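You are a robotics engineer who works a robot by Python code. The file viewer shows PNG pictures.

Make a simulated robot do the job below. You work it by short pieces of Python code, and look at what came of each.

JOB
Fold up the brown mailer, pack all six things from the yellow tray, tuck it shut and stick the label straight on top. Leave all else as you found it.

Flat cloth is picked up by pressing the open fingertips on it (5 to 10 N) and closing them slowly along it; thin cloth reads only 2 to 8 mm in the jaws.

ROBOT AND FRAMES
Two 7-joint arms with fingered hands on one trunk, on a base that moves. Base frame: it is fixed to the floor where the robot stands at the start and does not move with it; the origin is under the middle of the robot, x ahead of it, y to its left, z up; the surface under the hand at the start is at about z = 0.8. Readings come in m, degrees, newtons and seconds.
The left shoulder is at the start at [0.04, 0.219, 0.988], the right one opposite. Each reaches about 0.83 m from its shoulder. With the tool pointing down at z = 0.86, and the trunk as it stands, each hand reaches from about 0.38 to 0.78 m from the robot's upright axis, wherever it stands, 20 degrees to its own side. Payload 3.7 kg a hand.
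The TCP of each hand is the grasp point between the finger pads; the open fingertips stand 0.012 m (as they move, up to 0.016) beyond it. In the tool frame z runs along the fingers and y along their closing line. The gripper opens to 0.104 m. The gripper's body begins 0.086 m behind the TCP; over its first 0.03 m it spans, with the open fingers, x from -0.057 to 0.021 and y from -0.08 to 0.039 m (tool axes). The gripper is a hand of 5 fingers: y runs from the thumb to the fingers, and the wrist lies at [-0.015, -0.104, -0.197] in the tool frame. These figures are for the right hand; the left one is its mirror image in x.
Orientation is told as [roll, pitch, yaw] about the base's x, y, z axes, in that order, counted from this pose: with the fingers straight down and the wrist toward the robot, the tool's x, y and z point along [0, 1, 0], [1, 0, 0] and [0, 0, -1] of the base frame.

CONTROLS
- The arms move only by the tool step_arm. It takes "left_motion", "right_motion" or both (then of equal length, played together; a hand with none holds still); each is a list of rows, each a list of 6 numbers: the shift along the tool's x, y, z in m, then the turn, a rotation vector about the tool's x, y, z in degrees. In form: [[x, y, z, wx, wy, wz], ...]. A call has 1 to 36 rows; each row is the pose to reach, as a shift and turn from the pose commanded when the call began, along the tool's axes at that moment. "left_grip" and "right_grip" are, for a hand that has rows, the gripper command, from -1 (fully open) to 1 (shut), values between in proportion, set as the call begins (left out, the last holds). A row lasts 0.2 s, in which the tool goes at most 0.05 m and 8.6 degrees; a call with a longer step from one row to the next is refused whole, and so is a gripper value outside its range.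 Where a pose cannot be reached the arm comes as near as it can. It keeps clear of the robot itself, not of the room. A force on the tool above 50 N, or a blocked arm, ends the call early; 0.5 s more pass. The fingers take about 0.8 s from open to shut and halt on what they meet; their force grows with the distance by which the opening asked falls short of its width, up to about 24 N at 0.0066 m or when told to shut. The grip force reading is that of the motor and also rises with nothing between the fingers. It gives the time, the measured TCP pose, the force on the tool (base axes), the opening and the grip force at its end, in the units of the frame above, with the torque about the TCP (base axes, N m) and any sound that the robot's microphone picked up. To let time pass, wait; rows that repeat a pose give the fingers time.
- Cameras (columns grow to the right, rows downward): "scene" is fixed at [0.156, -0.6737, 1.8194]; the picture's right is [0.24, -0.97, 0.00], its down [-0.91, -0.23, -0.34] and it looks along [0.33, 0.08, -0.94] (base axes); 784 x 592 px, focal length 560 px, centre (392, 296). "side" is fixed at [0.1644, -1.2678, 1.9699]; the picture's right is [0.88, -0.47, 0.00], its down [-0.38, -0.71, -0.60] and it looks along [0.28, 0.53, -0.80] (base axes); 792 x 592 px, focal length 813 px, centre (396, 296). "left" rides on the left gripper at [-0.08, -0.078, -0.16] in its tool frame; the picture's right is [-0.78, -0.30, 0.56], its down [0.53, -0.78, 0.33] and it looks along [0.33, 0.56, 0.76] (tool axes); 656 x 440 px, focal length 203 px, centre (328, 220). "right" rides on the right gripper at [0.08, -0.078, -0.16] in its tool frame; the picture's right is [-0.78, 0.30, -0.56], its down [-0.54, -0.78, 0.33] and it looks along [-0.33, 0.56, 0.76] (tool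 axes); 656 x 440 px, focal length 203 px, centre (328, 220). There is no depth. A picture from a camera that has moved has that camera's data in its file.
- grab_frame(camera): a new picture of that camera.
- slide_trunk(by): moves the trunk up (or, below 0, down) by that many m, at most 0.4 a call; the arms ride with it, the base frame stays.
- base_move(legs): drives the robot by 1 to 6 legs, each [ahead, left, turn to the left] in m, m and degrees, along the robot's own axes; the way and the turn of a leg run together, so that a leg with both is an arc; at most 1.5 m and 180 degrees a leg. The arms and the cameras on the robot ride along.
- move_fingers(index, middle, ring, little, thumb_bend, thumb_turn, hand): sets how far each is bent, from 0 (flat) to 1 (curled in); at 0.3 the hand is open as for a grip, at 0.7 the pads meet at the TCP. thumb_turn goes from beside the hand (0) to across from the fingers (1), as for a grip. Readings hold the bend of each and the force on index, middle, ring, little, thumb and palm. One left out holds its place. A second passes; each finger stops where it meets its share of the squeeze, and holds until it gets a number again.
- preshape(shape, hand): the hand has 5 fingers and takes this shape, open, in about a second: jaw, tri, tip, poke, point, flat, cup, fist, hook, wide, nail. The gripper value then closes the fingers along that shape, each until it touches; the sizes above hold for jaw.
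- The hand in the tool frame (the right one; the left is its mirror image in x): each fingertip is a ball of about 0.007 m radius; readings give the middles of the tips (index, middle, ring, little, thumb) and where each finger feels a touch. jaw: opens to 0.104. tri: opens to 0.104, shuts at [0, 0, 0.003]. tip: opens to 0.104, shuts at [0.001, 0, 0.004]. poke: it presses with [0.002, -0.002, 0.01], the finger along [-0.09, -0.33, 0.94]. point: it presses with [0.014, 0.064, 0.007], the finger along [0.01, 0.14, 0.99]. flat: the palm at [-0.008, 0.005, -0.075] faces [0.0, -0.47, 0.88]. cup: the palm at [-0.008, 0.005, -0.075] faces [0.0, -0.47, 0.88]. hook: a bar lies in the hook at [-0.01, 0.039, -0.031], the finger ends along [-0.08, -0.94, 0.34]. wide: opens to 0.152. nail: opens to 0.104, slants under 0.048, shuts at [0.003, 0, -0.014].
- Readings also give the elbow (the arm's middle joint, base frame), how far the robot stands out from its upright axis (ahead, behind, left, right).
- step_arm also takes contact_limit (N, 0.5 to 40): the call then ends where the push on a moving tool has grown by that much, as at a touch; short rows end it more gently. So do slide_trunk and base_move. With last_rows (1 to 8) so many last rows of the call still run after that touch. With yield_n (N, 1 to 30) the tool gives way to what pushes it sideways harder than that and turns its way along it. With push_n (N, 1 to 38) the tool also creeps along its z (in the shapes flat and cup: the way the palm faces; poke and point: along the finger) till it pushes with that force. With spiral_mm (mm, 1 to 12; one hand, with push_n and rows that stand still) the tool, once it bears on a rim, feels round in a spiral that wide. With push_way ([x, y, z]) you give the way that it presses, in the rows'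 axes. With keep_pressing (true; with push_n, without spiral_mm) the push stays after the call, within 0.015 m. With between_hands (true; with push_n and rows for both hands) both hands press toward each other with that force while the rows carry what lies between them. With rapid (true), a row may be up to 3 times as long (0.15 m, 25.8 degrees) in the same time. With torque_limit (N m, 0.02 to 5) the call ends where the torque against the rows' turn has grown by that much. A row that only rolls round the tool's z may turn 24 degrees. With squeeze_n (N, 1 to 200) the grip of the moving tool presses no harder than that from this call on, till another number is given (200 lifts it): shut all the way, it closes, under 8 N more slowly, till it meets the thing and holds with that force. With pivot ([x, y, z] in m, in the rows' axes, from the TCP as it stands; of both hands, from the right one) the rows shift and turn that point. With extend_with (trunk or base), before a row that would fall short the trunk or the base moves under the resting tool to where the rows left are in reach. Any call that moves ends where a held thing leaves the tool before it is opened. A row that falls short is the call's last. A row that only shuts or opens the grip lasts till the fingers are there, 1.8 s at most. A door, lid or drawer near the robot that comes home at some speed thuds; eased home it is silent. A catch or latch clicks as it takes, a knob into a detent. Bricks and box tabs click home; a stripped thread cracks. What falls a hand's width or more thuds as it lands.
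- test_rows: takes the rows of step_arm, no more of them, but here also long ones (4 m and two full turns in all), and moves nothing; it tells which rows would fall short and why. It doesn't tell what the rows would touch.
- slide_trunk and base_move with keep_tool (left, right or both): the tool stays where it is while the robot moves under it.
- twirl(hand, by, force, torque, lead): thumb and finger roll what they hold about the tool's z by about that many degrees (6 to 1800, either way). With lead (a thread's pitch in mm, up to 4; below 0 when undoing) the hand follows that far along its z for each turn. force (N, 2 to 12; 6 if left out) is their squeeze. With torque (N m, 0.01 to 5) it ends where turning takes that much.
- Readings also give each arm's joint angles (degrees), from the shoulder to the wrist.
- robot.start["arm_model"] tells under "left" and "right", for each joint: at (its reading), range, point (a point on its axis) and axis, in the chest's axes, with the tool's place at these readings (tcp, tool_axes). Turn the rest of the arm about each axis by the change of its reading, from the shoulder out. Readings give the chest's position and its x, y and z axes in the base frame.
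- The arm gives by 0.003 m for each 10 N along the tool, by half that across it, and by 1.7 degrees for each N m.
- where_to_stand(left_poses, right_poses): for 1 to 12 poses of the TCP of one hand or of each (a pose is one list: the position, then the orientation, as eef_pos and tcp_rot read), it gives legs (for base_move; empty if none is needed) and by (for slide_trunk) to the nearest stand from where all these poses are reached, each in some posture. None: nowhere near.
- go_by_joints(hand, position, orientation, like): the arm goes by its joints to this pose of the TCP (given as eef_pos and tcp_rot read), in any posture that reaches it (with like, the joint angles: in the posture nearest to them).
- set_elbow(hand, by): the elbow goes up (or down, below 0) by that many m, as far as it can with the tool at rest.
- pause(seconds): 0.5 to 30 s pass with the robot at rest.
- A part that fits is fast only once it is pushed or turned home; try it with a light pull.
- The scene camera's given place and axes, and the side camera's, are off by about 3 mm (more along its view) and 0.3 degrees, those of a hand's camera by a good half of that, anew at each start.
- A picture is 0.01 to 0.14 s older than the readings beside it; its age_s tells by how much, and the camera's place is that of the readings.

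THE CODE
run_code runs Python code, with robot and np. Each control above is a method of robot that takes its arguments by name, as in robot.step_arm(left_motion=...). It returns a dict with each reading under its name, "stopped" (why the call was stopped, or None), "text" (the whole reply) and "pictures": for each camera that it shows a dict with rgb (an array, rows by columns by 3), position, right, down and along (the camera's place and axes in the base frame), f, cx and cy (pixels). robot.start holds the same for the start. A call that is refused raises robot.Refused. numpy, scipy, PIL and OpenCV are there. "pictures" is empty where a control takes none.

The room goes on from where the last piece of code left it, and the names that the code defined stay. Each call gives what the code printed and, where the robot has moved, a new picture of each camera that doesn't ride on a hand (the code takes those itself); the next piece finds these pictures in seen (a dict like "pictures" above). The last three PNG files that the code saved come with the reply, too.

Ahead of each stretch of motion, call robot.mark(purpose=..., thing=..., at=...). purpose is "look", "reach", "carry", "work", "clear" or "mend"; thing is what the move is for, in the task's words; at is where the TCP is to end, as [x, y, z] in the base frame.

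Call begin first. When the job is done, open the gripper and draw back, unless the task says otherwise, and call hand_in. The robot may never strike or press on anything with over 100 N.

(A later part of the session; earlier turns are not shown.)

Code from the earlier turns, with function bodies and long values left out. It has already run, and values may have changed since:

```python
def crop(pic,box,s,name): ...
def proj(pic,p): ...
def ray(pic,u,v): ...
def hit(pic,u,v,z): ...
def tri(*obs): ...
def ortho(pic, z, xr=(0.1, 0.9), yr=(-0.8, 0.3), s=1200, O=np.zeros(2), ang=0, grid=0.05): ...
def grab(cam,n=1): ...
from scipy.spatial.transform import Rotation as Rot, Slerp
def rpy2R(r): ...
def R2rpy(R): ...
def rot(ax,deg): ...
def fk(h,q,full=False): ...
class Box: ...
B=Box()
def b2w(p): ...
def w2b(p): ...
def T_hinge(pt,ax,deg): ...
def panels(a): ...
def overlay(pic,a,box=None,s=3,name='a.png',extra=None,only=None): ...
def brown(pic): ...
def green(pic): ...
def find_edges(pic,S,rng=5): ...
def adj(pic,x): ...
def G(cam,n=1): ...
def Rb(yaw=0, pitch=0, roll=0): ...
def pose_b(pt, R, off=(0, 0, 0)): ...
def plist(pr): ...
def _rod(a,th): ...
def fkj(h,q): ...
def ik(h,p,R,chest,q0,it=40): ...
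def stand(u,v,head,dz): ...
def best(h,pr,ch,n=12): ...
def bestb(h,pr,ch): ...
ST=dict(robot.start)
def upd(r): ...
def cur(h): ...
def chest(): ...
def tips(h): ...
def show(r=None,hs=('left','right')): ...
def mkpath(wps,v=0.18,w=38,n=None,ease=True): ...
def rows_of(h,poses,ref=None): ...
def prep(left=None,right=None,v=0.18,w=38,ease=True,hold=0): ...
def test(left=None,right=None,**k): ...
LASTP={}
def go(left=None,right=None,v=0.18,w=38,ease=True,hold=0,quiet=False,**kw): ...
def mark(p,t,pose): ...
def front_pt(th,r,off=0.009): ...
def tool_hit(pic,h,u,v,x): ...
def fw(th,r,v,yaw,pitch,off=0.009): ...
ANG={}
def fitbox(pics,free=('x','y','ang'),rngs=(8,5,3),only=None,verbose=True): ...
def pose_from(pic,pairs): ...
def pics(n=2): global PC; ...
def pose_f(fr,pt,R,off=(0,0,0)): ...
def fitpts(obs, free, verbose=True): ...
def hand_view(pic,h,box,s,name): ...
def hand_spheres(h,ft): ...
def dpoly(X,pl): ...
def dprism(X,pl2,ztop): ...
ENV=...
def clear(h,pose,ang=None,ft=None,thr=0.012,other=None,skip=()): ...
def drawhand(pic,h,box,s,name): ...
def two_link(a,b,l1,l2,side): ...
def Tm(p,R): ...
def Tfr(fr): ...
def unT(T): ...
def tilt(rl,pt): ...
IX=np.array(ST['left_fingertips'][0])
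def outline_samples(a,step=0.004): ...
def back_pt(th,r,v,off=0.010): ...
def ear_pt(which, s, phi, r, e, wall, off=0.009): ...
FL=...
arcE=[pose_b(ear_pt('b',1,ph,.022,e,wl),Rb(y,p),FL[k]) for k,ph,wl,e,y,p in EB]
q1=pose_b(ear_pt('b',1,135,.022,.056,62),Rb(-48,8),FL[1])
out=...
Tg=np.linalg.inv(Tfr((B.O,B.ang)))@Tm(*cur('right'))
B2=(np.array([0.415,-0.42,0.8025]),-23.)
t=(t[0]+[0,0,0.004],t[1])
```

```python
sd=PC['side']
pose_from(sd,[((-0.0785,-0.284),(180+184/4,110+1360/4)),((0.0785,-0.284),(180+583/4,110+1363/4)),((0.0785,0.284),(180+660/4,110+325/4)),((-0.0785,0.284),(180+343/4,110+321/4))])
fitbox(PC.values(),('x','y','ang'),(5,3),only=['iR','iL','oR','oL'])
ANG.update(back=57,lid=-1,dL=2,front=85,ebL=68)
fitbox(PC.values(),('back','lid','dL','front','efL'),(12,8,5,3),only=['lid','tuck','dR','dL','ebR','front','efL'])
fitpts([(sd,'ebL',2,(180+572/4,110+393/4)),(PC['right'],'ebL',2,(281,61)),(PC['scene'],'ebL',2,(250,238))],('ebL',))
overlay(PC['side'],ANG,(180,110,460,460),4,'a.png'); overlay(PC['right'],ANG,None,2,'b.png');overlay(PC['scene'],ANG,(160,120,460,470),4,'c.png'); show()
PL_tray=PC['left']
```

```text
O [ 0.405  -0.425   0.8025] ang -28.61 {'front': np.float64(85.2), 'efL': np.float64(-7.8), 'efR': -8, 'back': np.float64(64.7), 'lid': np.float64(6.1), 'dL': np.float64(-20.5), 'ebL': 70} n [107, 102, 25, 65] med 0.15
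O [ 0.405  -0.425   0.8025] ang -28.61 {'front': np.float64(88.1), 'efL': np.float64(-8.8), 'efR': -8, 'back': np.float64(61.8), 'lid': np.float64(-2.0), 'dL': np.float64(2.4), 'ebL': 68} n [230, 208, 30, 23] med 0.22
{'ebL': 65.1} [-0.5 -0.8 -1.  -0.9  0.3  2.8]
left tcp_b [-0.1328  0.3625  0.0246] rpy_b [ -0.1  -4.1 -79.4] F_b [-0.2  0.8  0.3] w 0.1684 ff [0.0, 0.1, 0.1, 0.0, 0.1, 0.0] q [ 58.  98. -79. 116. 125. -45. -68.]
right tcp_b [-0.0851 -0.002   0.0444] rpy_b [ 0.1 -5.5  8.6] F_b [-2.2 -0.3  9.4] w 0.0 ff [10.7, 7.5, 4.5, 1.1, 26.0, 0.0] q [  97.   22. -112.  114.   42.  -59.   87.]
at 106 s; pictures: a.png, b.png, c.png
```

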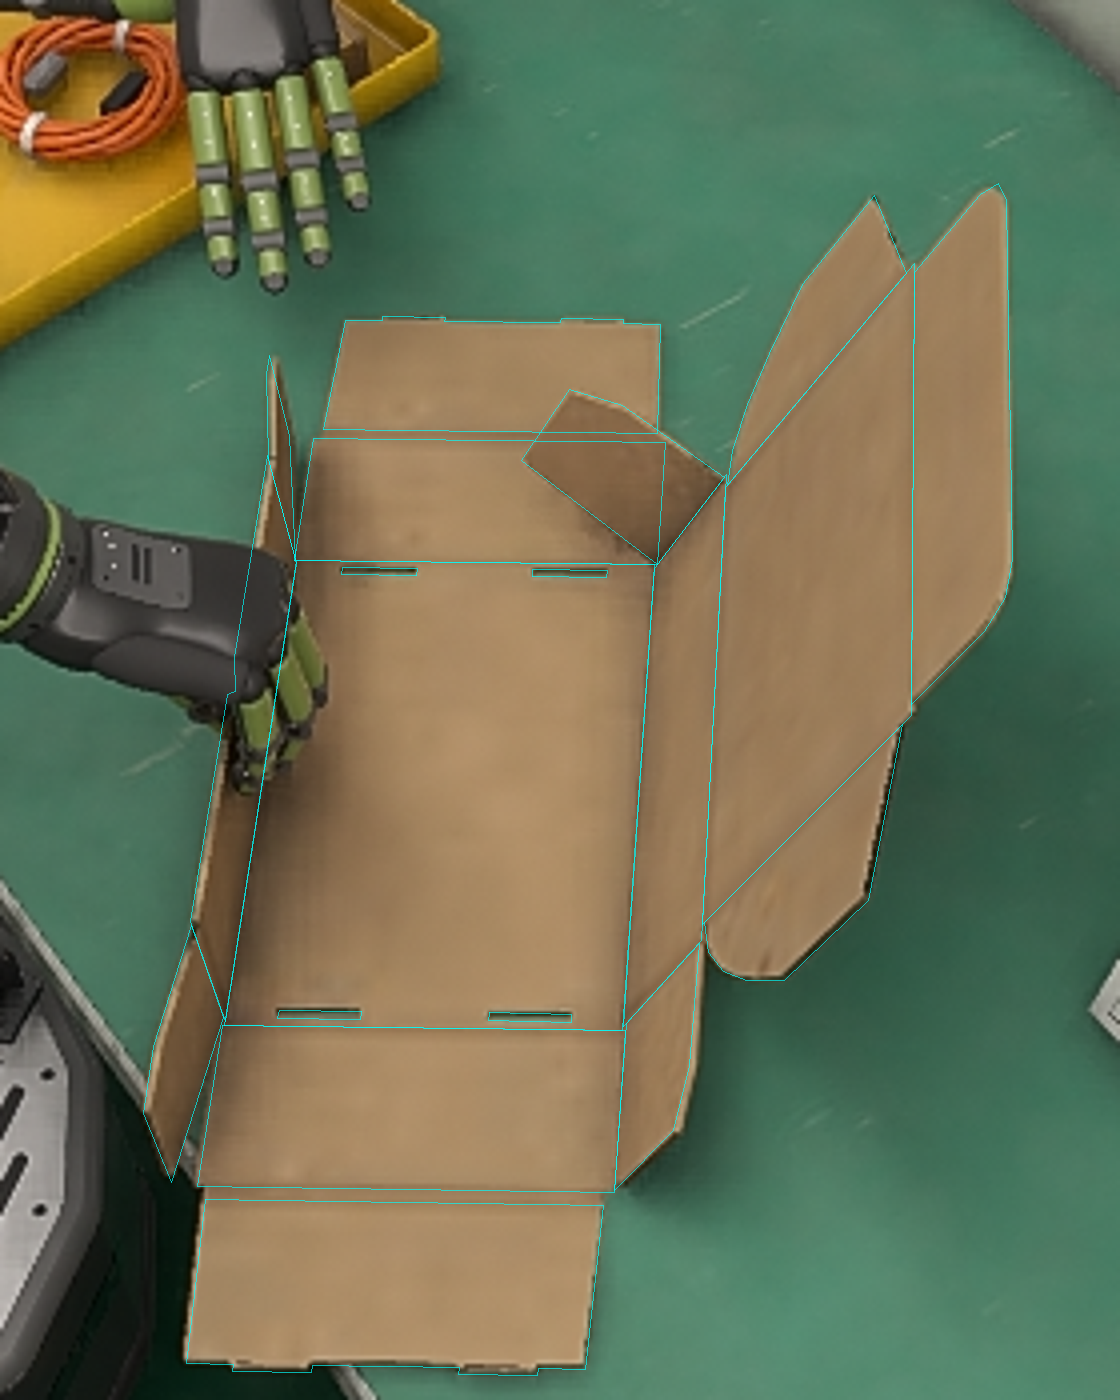

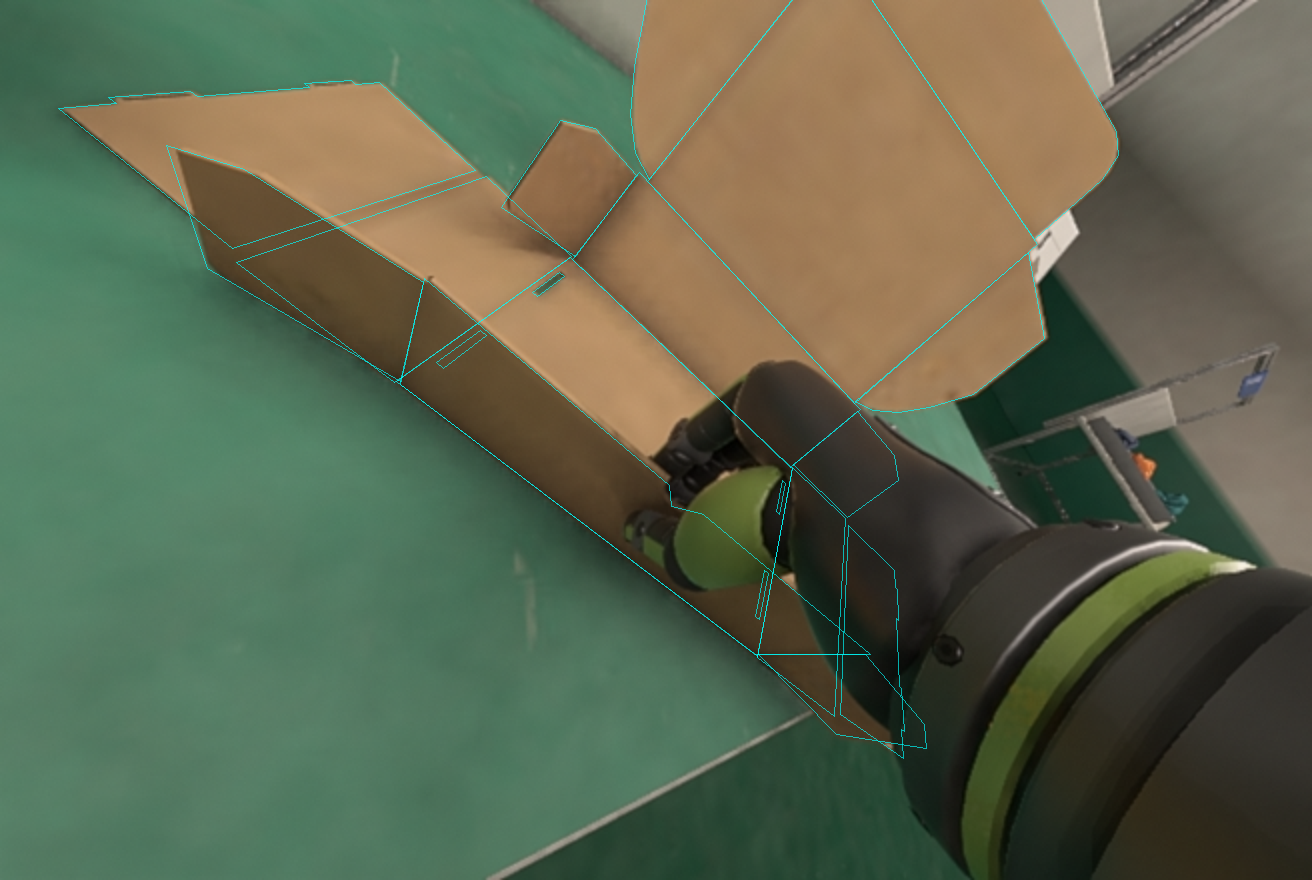

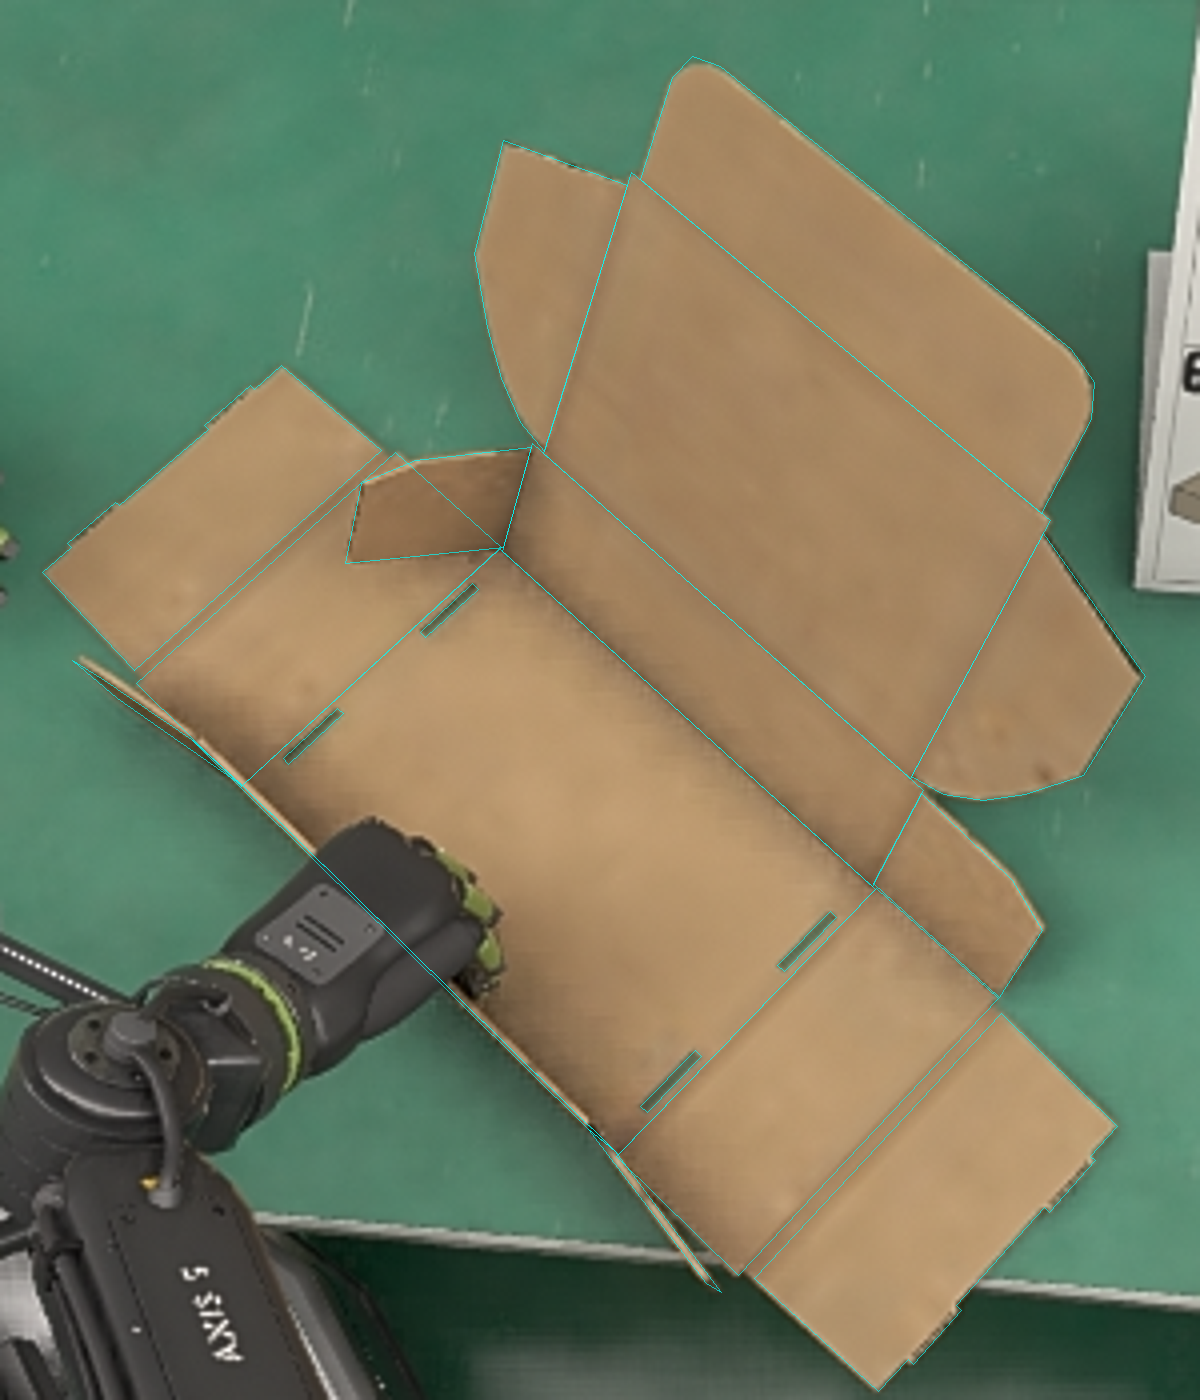

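```python
EF=[(3,-16,.064,-84,0),(3,15,.066,-84,3),(2,45,.056,-84,6),(1,75,.050,-85,8),(1,105,.062,-88,8),(0,122,.055,-95,8),(0,137,.057,-100,8)]
arcF=[pose_b(ear_pt('f',1,ph,.044 if k==3 else .036 if k==2 else .03,e,87),Rb(y,p),FL[k]) for k,ph,e,y,p in EF]
pre=pose_b((-0.122,0.225,0.05),Rb(-82,-2),FL[3])
print(clear('left',pre,ANG,other=(cur('right'),None)))
for (k,ph,*_),q in zip(EF,arcF): print(ph,clear('left',q,dict(ANG,efL=max(ph,-9)),other=(cur('right'),None),thr=0.008), np.round(ik('left',*q,chest(),[70,60,-80,110,100,-60,-30])[0]))
test(left=[pre]+arcF,v=0.08,w=30)
```

```text
-16  [ 61.  85. -82. 131.  92. -42. -31.]
15 efL:{'littletip': 1, 'little': 5} [ 64.  81. -81. 124.  96. -49. -33.]
45 efL:{'ringtip': 1, 'littletip': 4} [ 69.  76. -79. 116.  98. -57. -35.]
75 efL:{'middletip': 1, 'ringtip': 5} [ 71.  69. -79. 107.  98. -62. -36.]
105 efL:{'middletip': 1, 'indextip': 5} ebL:{'littletip': 7, 'little': 7} [ 73.  62. -79. 101.  99. -64. -38.]
122 efL:{'indextip': 1, 'middletip': 2, 'index': 8} ebL:{'little': 6} [ 74.  54. -79.  92. 101. -67. -47.]
137 efL:{'indextip': 1, 'middletip': 6, 'index': 7} [ 74.  50. -79.  89. 102. -69. -51.]
22 rows: every row is in reach
left fingertips at the last pose, as now bent (base frame): [[0.413, -0.325, 0.833], [0.425, -0.347, 0.828], [0.445, -0.354, 0.834], [0.476, -0.353, 0.85], [0.419, -0.164, 0.92]]
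at 106 s; pictures: scene, side
```

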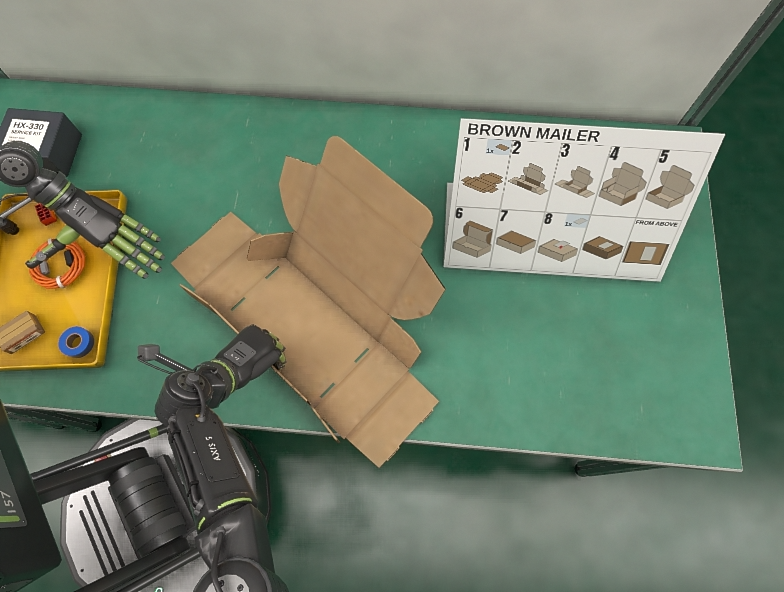

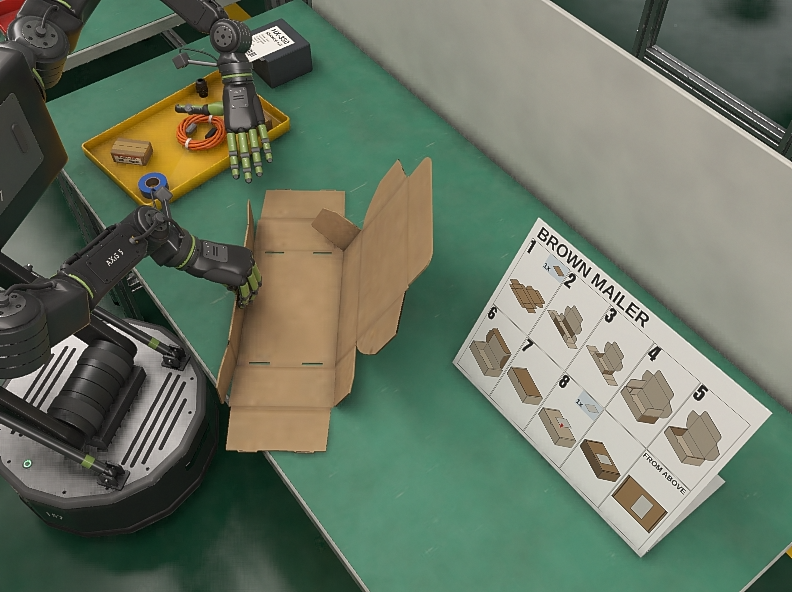

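```python
import inspect
pics(2)
overlay(PC['scene'],ANG,None,1.5,'a.png'); overlay(PC['side'],ANG,None,1.5,'b.png')
show()
for p in [pre]+arcF: print(np.round(w2b(p[0]+p[1]@IX),3), np.round(R2rpy(rot('z',-B.ang)@p[1])), clear('left',p,None,other=(cur('right'),None)))
```

```text
left tcp_b [-0.1328  0.3625  0.0246] rpy_b [ -0.1  -4.1 -79.4] F_b [-0.2  0.8  0.3] w 0.1684 ff [0.0, 0.1, 0.1, 0.0, 0.1, 0.0] q [ 58.  98. -79. 116. 125. -45. -68.]
right tcp_b [-0.0851 -0.002   0.0444] rpy_b [ 0.1 -5.5  8.6] F_b [-2.2 -0.3  9.4] w 0.0 ff [10.7, 7.5, 4.5, 1.1, 26.0, 0.0] q [  97.   22. -112.  114.   42.  -59.   87.]
[-0.184  0.195  0.036] [  0.  -2. -82.] 
[-0.175  0.158  0.028] [  0.   0. -84.] 
[-0.141  0.165  0.029] [  0.   3. -84.] 
[-0.097  0.169  0.036] [  0.   6. -84.] 
[-0.062  0.156  0.036] [  0.   8. -85.] 
[-0.046  0.128  0.037] [  0.   8. -88.] 
[-0.034  0.104  0.033] [  0.   8. -95.] 
[-0.04   0.09   0.032] [   0.    8. -100.]
at 106 s; pictures: a.png, b.png
```

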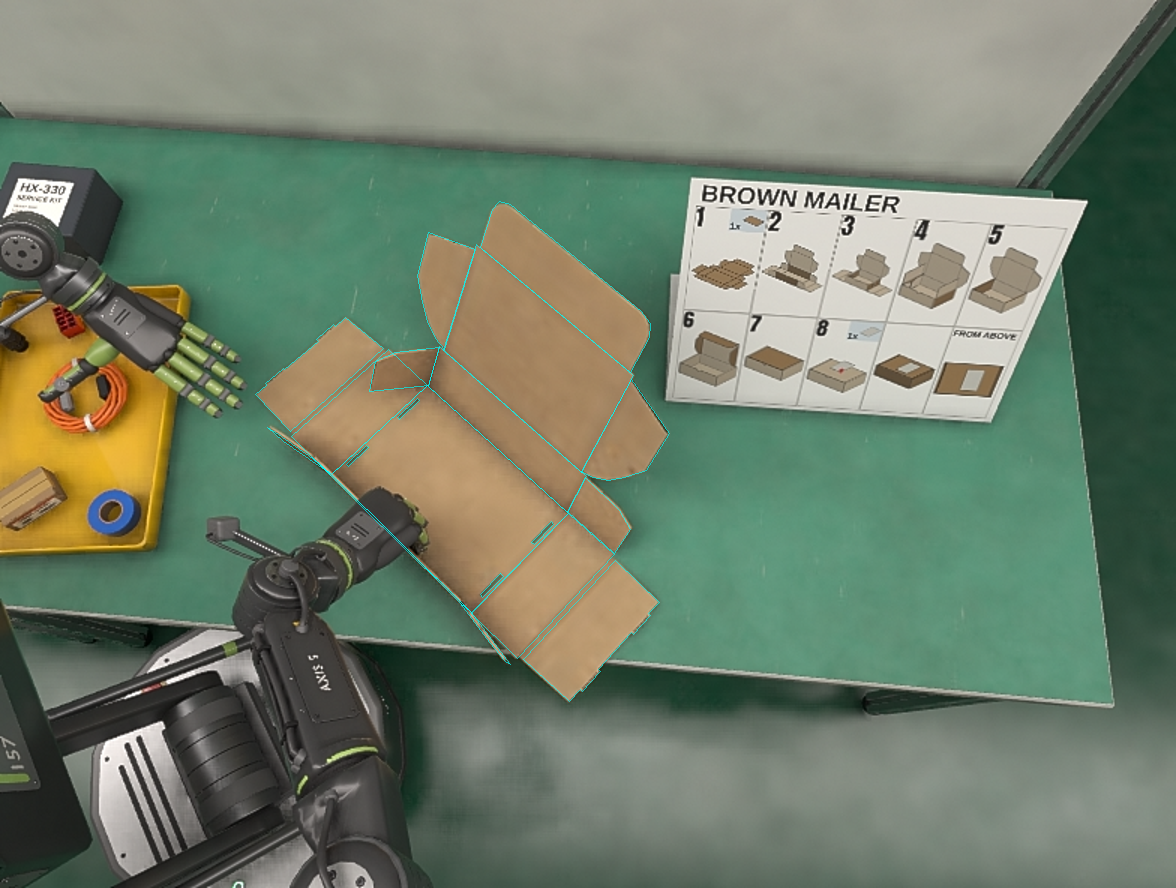

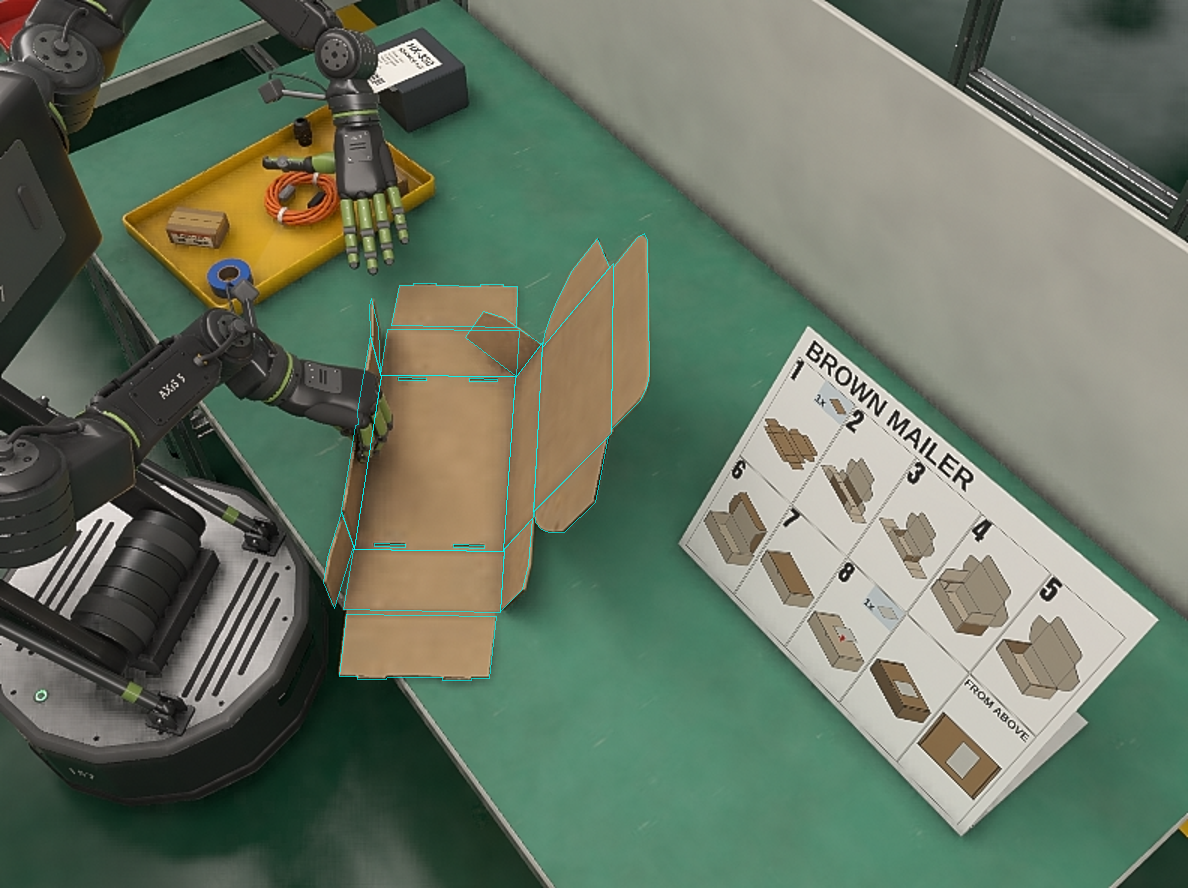

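```python
for p in [pre]+arcF: print(np.round(w2b(p[0]+FL[:4]@p[1].T),3).tolist())
for a in (0,30,60,90,110,135):
    print(a,np.round(panels({**ANG,'efL':a})['efL'],3).tolist())
```

```text
[[-0.184, 0.195, 0.036], [-0.16, 0.188, 0.034], [-0.139, 0.2, 0.038], [-0.122, 0.225, 0.05]]
[[-0.175, 0.158, 0.028], [-0.152, 0.15, 0.026], [-0.13, 0.161, 0.03], [-0.113, 0.185, 0.043]]
[[-0.141, 0.165, 0.029], [-0.118, 0.158, 0.026], [-0.096, 0.169, 0.031], [-0.078, 0.192, 0.044]]
[[-0.097, 0.169, 0.036], [-0.075, 0.161, 0.033], [-0.053, 0.172, 0.038], [-0.035, 0.194, 0.053]]
[[-0.062, 0.156, 0.036], [-0.04, 0.148, 0.032], [-0.018, 0.158, 0.038], [0.001, 0.18, 0.053]]
[[-0.046, 0.128, 0.037], [-0.023, 0.119, 0.033], [-0.001, 0.128, 0.039], [0.019, 0.149, 0.054]]
[[-0.034, 0.104, 0.033], [-0.013, 0.093, 0.029], [0.01, 0.099, 0.034], [0.032, 0.117, 0.05]]
[[-0.04, 0.09, 0.032], [-0.02, 0.077, 0.029], [0.004, 0.081, 0.034], [0.027, 0.097, 0.05]]
0 [[-0.084, 0.126, 0.003], [-0.084, 0.206, 0.003], [-0.086, 0.206, 0.058], [-0.086, 0.182, 0.07], [-0.086, 0.126, 0.073]]
30 [[-0.084, 0.126, 0.003], [-0.044, 0.195, 0.004], [-0.046, 0.195, 0.059], [-0.058, 0.174, 0.071], [-0.086, 0.126, 0.073]]
60 [[-0.084, 0.126, 0.003], [-0.015, 0.166, 0.005], [-0.017, 0.166, 0.06], [-0.038, 0.154, 0.072], [-0.086, 0.126, 0.073]]
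90 [[-0.084, 0.126, 0.003], [-0.005, 0.126, 0.006], [-0.006, 0.126, 0.061], [-0.03, 0.126, 0.072], [-0.086, 0.126, 0.073]]
110 [[-0.084, 0.126, 0.003], [-0.009, 0.099, 0.005], [-0.011, 0.099, 0.06], [-0.034, 0.107, 0.072], [-0.086, 0.126, 0.073]]
135 [[-0.084, 0.126, 0.003], [-0.028, 0.07, 0.005], [-0.03, 0.07, 0.06], [-0.047, 0.086, 0.071], [-0.086, 0.126, 0.073]]
at 106 s; pictures: none, as the robot has not moved
```

```python
mark('work','brown mailer: front-left ear',arcF[-1])
r=go(left=[pre]+arcF[:5],v=0.08,w=30,ease=False,quiet=True); show(r)
if not r['stopped']:
    r=go(left=arcF[5:],v=0.025,w=15,ease=False,hold=1,contact_limit=3,quiet=True); show(r)
pics(2); print(np.round(tips('left'),3))
a=dict(ANG); a['efL']=130
overlay(PC['scene'],a,(130,160,400,420),4,'a.png'); overlay(PC['side'],a,(150,120,450,400),4,'b.png'); crop(PC['left'],(0,0,656,440),1.6,'c.png')
```

```text
stopped: None | t 110.0 | []
   ["left joints allow a turn about the tool's z of: [150.0, -180.0]"]
left tcp_b [-0.0387  0.2266  0.0261] rpy_b [ -0.1   8.1 -87.9] F_b [-0.1  0.3  0.5] w 0.1684 ff [0.0, 0.8, 0.1, 0.1, 0.1, 0.0] q [ 67.  61. -72. 101.  96. -66. -38.]
right tcp_b [-0.0827 -0.      0.0451] rpy_b [ 0.  -5.5  8.6] F_b [-1.2  0.1  9.8] w 0.0 ff [8.8, 8.1, 4.0, 1.7, 24.4, 0.0] q [  97.   22. -112.  114.   42.  -59.   88.]
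stopped: None | t 112.7 | []
   ["left joints allow a turn about the tool's z of: [130.0, -200.0]"]
left tcp_b [-0.0123  0.1859  0.0232] rpy_b [  0.1   7.8 -99.7] F_b [0.4 1.3 0.4] w 0.168 ff [0.7, 0.1, 0.0, 0.1, 0.0, 0.0] q [ 71.  51. -75.  90. 100. -71. -51.]
right tcp_b [-0.082  -0.0014  0.0444] rpy_b [ 0.1 -5.6  8.4] F_b [-0.5  0.3 10.5] w 0.0 ff [11.4, 7.2, 4.0, 1.6, 25.6, 0.0] q [  98.   22. -112.  114.   43.  -60.   87.]
[[-0.04   0.092  0.032]
 [-0.021  0.078  0.028]
 [ 0.003  0.081  0.034]
 [ 0.028  0.098  0.05 ]
 [-0.112  0.237  0.118]]
at 113 s; pictures: scene, side, a.png, b.png, c.png
```

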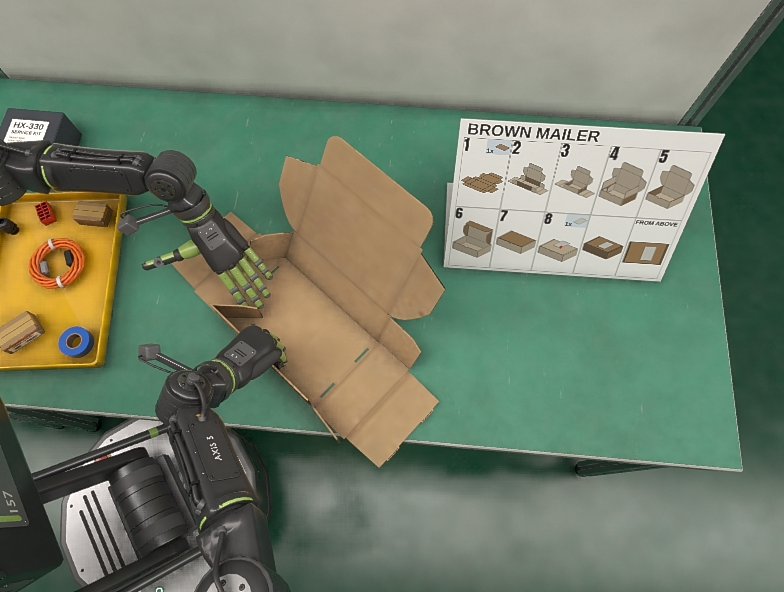

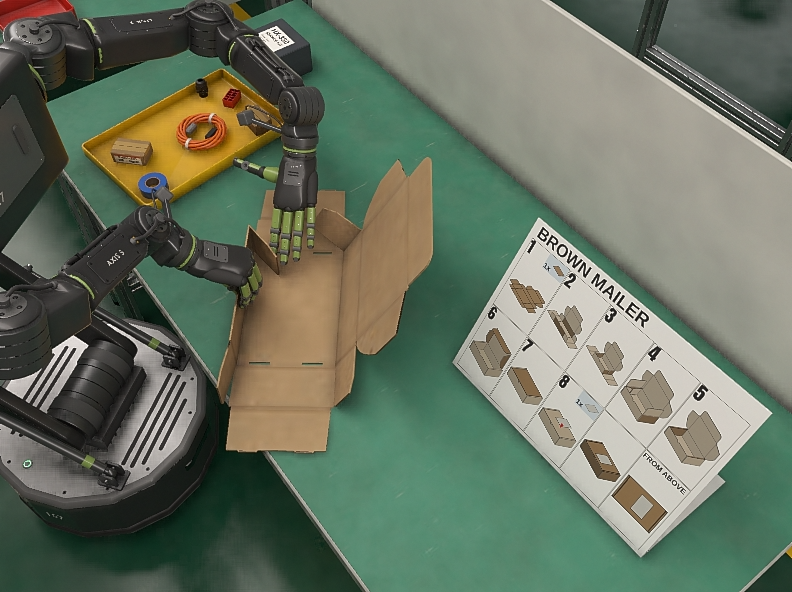

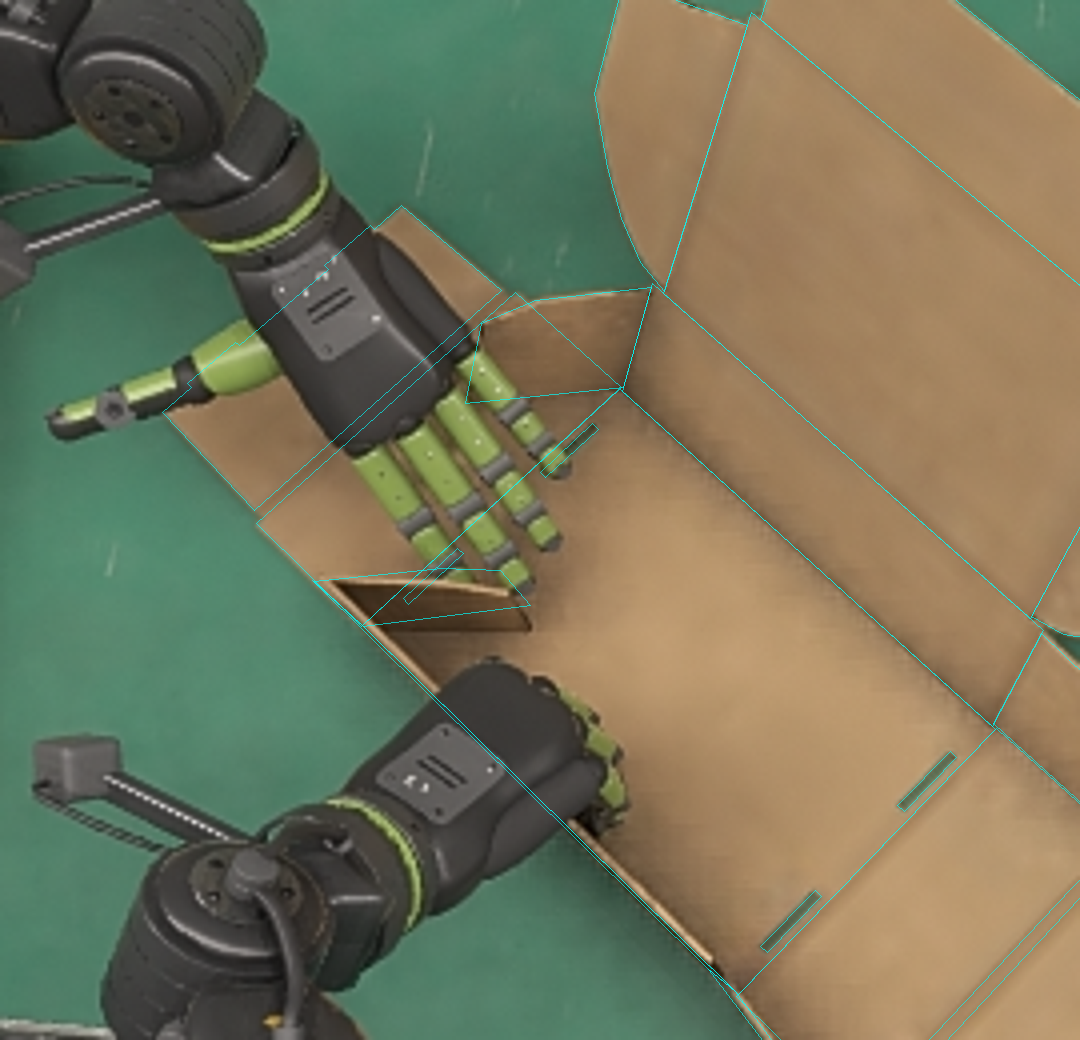

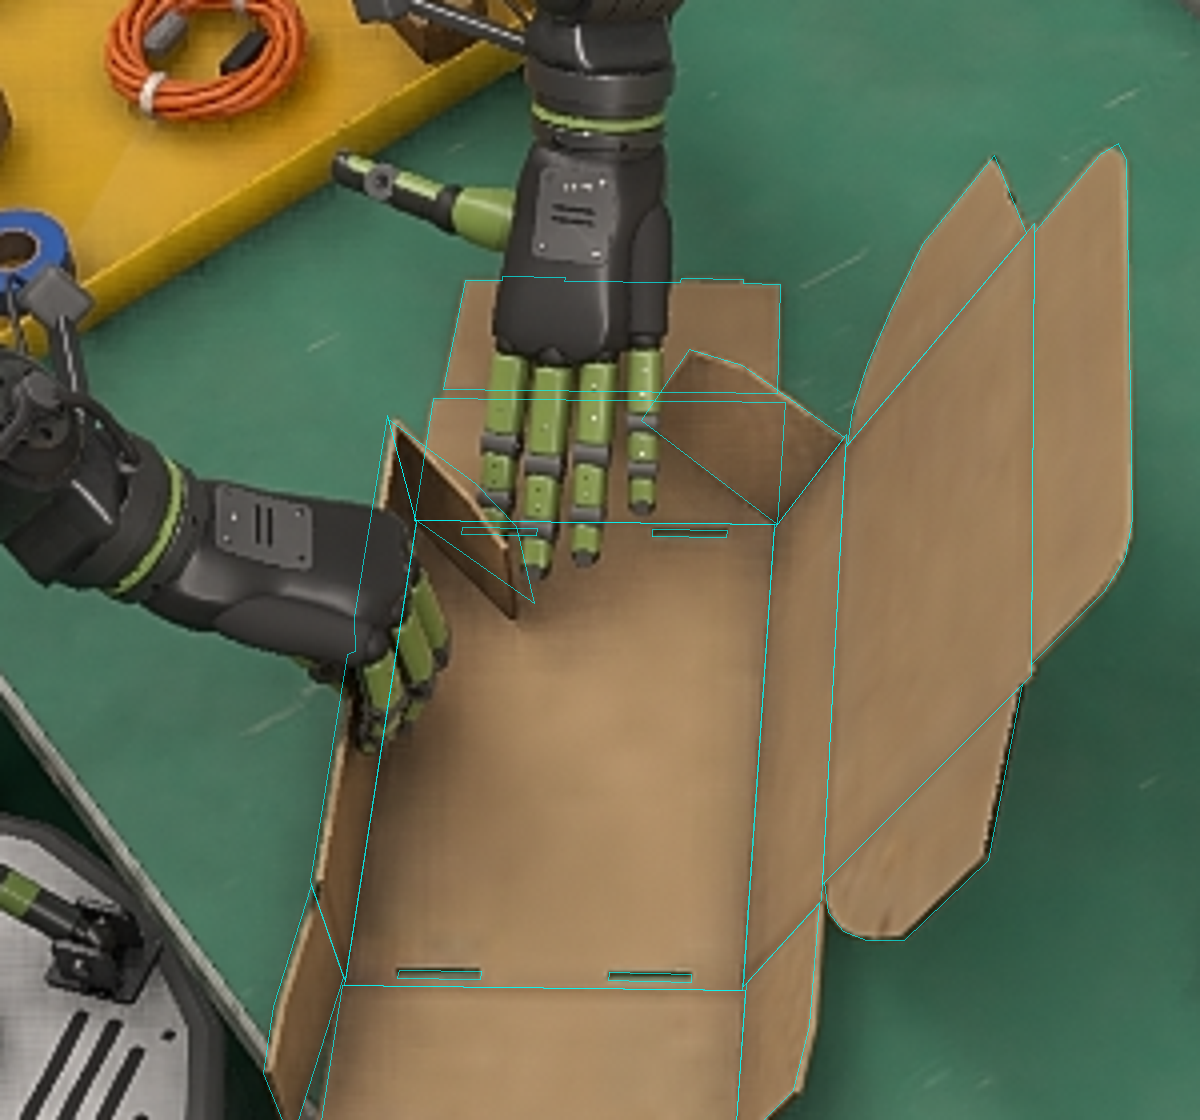

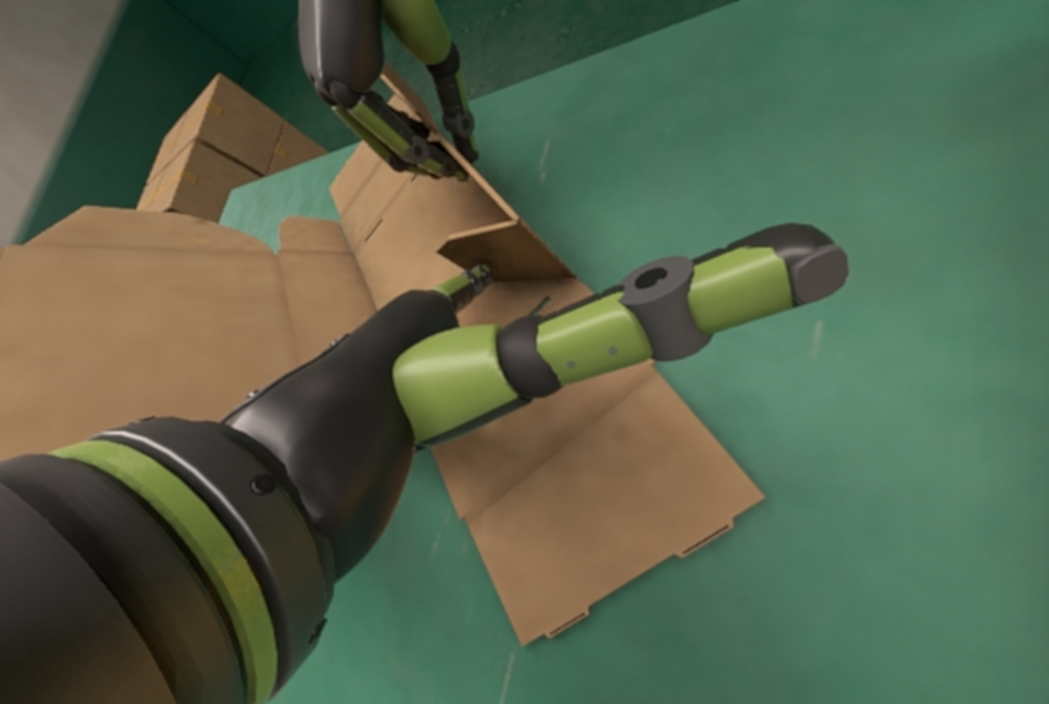

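```python
ANG['efL']=138; ANG['front']=91
fitbox([PC['scene'],PC['side']],('x','y','ang','front','efL','back','ebL'),(5,3))
print(ENV.keys(), ENV['tray'])
from scipy.interpolate import PchipInterpolator
def keyrows(h,keys,T):
    # keys: [(t,pose)], starts from the present pose at t=0; smooth, zero speed at both ends
    p0,R0_=cur(h); ts=[0]+[k[0] for k in keys]; P=[p0]+[k[1][0] for k in keys]
    V=[np.zeros(3)]+[Rot.from_matrix(k[1][1]@R0_.T).as_rotvec() for k in keys]
    X=np.c_[np.array(P),np.array(V)]; ts=np.r_[-1,ts,ts[-1]+1]; X=np.r_[X[:1],X,X[-1:]]
    f=PchipInterpolator(ts,X); out=[]
    for t in np.arange(1,int(round(T/0.2))+1)*0.2:
        x=f(min(t,ts[-2])); out.append((x[:3],Rot.from_rotvec(x[3:]).as_matrix()@R0_))
    return out
def kprep(left=None,right=None,hold=0):
    W={h:x for h,x in(('left',left),('right',right)) if x is not None}; T=max(x[-1][0] for x in W.values())+0.2*hold
    pa={h:keyrows(h,x,T) for h,x in W.items()}
    for h,p in pa.items():
        q=[cur(h)]+p; ds=max(np.linalg.norm(a[0]-b[0]) for a,b in zip(q,q[1:])); da=max(np.degrees(Rot.from_matrix(a[1]@b[1].T).magnitude()) for a,b in zip(q,q[1:]))
        assert ds<0.0495 and da<8.5,(h,ds,da)
    return pa
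def kgo(left=None,right=None,hold=0,quiet=False,**kw):
    pa=kprep(left,right,hold); N=len(list(pa.values())[0]); ref={h:cur(h) for h in pa}
    nch=int(np.ceil(N/36)); cut=np.linspace(0,N,nch+1).astype(int)
    for i in range(nch):
        a={h+'_motion':rows_of(h,p[cut[i]:cut[i+1]],ref[h]) for h,p in pa.items()}
        r=upd(robot.step_arm(**a,**kw)); ref={h:p[cut[i+1]-1] for h,p in pa.items()}
        if r['stopped']: break
    LASTP.update(r.get('pictures') or {})
    if not quiet: show(r,tuple(pa))
    return r
def ktest(left=None,right=None):
    pa=kprep(left,right); N=len(list(pa.values())[0]); st=int(np.ceil(N/36))
    r=robot.test_rows(**{h+'_motion':rows_of(h,p[::-1][::st][::-1]) for h,p in pa.items()}); print(N,'rows:',r['text']); return pa
```

```text
O [ 0.4049 -0.4247  0.8025] ang -28.59 {'front': np.float64(89.0), 'efL': np.float64(125.9), 'efR': -8, 'back': np.float64(61.7), 'lid': np.float64(-2.0), 'dL': np.float64(2.4), 'ebL': np.float64(62.0)} n [342, 296] med 0.23
dict_keys(['tray', 'disp', 'table']) ([(0.592, 0.003), (0.243, -0.105), (0.175, 0.122), (0.522, 0.226)], 0.835)
at 113 s; pictures: none, as the robot has not moved
```

```python
ANG['efL']=136; ANG['front']=90
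def sq(x,y,a): return [(x+a,y+a),(x+a,y-a),(x-a,y-a),(x-a,y+a)]
ENV['carton2']=(sq(.535,.045,.04),.85); ENV['block']=(sq(.51,.135,.025),.845); ENV['gland']=(sq(.465,.19,.02),.85);ENV['carton1']=(sq(.27,.07,.045),.85)
MD=FL[1]
def Lf(u,v,w,pitch,yaw=-90,roll=0,off=None): return pose_b([u,v,w],Rb(yaw,pitch,roll),MD if off is None else off)
Lk=[(0.8,Lf(-.022,.120,.033,8,-92)),(1.4,Lf(-.036,.165,.033,6,-88)),(2.4,Lf(-.05,.285,.028,3,-88)),(3.0,Lf(-.054,.308,.020,1,-90)),(3.8,Lf(-.055,.305,.009,0,-90))]
pR,RR=cur('right'); print(w2b(pR))
def Rp(u,w,pitch): return pose_b([u,w2b(pR)[1],w],Rb(8.4,pitch,0))
Rk=[(2.6,(pR,RR)),(3.8,Rp(-.0775,.0445+.042+.005,-5.5))]
pa=ktest(Lk,Rk)
for i,(p,q) in enumerate(zip(pa['left'],pa['right'])):
    print(i,np.round(w2b(p[0]+p[1]@MD),3),clear('left',p,{**ANG,'efL':72},other=(q,None)))
```

```text
[-0.08182969 -0.00152536  0.0444    ]
19 rows: every row is in reach
left fingertips at the last pose, as now bent (base frame): [[0.489, -0.109, 0.814], [0.504, -0.13, 0.811], [0.526, -0.133, 0.816], [0.557, -0.125, 0.83], [0.473, 0.06, 0.883]]
right fingertips at the last pose, as now bent (base frame): [[0.344, -0.384, 0.886], [0.336, -0.399, 0.885], [0.328, -0.414, 0.889], [0.32, -0.428, 0.902], [0.329, -0.385, 0.886]]
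0 [-0.019  0.081  0.029] efL:{'index': -1, 'middle': 7}
1 [-0.019  0.092  0.031] efL:{'index': -6, 'middle': 3, 'ring': 11}
2 [-0.02   0.106  0.032] efL:{'index': -7, 'middle': -1, 'ring': 4}
3 [-0.022  0.12   0.033] efL:{'index': -8, 'middle': -5, 'indextip': -3} ebL:{'little': 7, 'littletip': 10}
4 [-0.025  0.133  0.033] efL:{'middle': -10, 'ring': -6, 'indextip': -2} ebL:{'littletip': 5, 'little': 10}
5 [-0.029  0.149  0.033] efL:{'middletip': -3, 'ringtip': -2, 'middle': 6}
6 [-0.036  0.165  0.033] 
7 [-0.042  0.187  0.033] 
8 [-0.046  0.214  0.032] 
9 [-0.049  0.243  0.031] 
10 [-0.05   0.268  0.03 ] 
11 [-0.05   0.285  0.028] 
12 [-0.051  0.296  0.026] 
13 [-0.053  0.304  0.023] 
14 [-0.054  0.308  0.02 ] 
15 [-0.054  0.308  0.017] table:{'middletip': 11}
16 [-0.055  0.307  0.013] table:{'middletip': 7, 'indextip': 10}
17 [-0.055  0.305  0.01 ] table:{'middletip': 4, 'indextip': 7, 'ringtip': 10}
18 [-0.055  0.305  0.009] table:{'middletip': 3, 'indextip': 6, 'ringtip': 8} iL:{'middletip': 11}
at 113 s; pictures: scene, side
```

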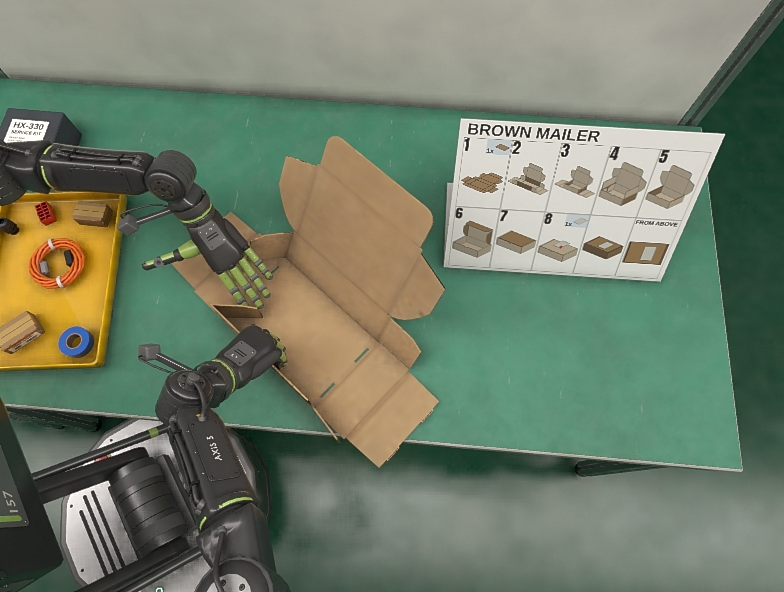

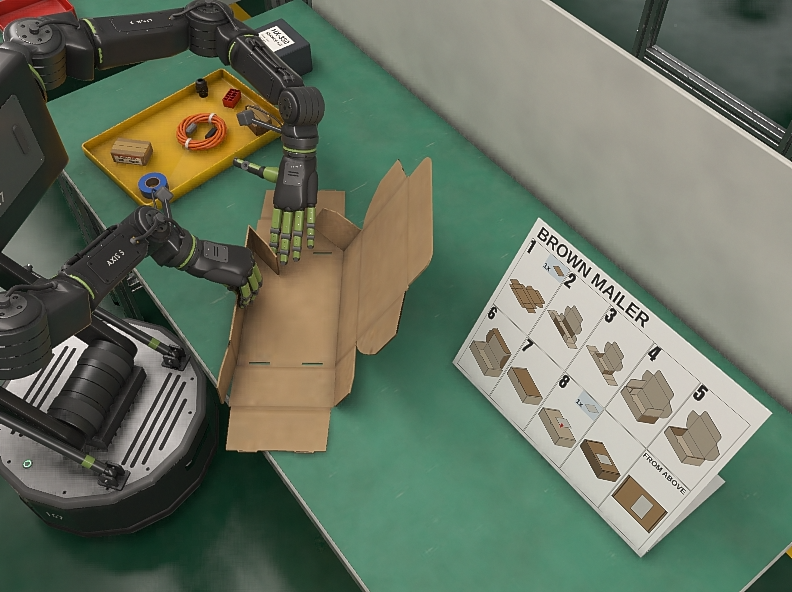

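```python
mark('reach','brown mailer: left side wall',Lk[-1][1])
r=kgo(Lk,Rk)
pics(2)
crop(PC['scene'],(130,100,470,480),3,'a.png'); crop(PC['side'],(150,120,470,470),3,'b.png'); crop(PC['left'],(0,0,656,440),1.6,'c.png')
```

```text
stopped: None | t 117.0 | []
   ["left joints allow a turn about the tool's z of: [120.0, -50.0]", "right joints allow a turn about the tool's z of: [120.0, -40.0]"]
left tcp_b [-0.0652  0.4128 -0.0102] rpy_b [  0.1   0.2 -90.3] F_b [-0.5  0.2  1.4] w 0.1685 ff [0.0, 0.0, 0.0, 0.1, 0.0, 0.0] q [ 54.  85. -72.  91. 125. -63. -84.]
right tcp_b [-0.0781 -0.0019  0.0877] rpy_b [ 0.1 -5.2  8. ] F_b [0.2 1.1 0.3] w 0.0 ff [13.9, 8.0, 2.5, 0.1, 24.2, 0.1] q [ 103.   23. -109.  114.   50.  -60.   84.]
at 117 s; pictures: scene, side, a.png, b.png, c.png
```

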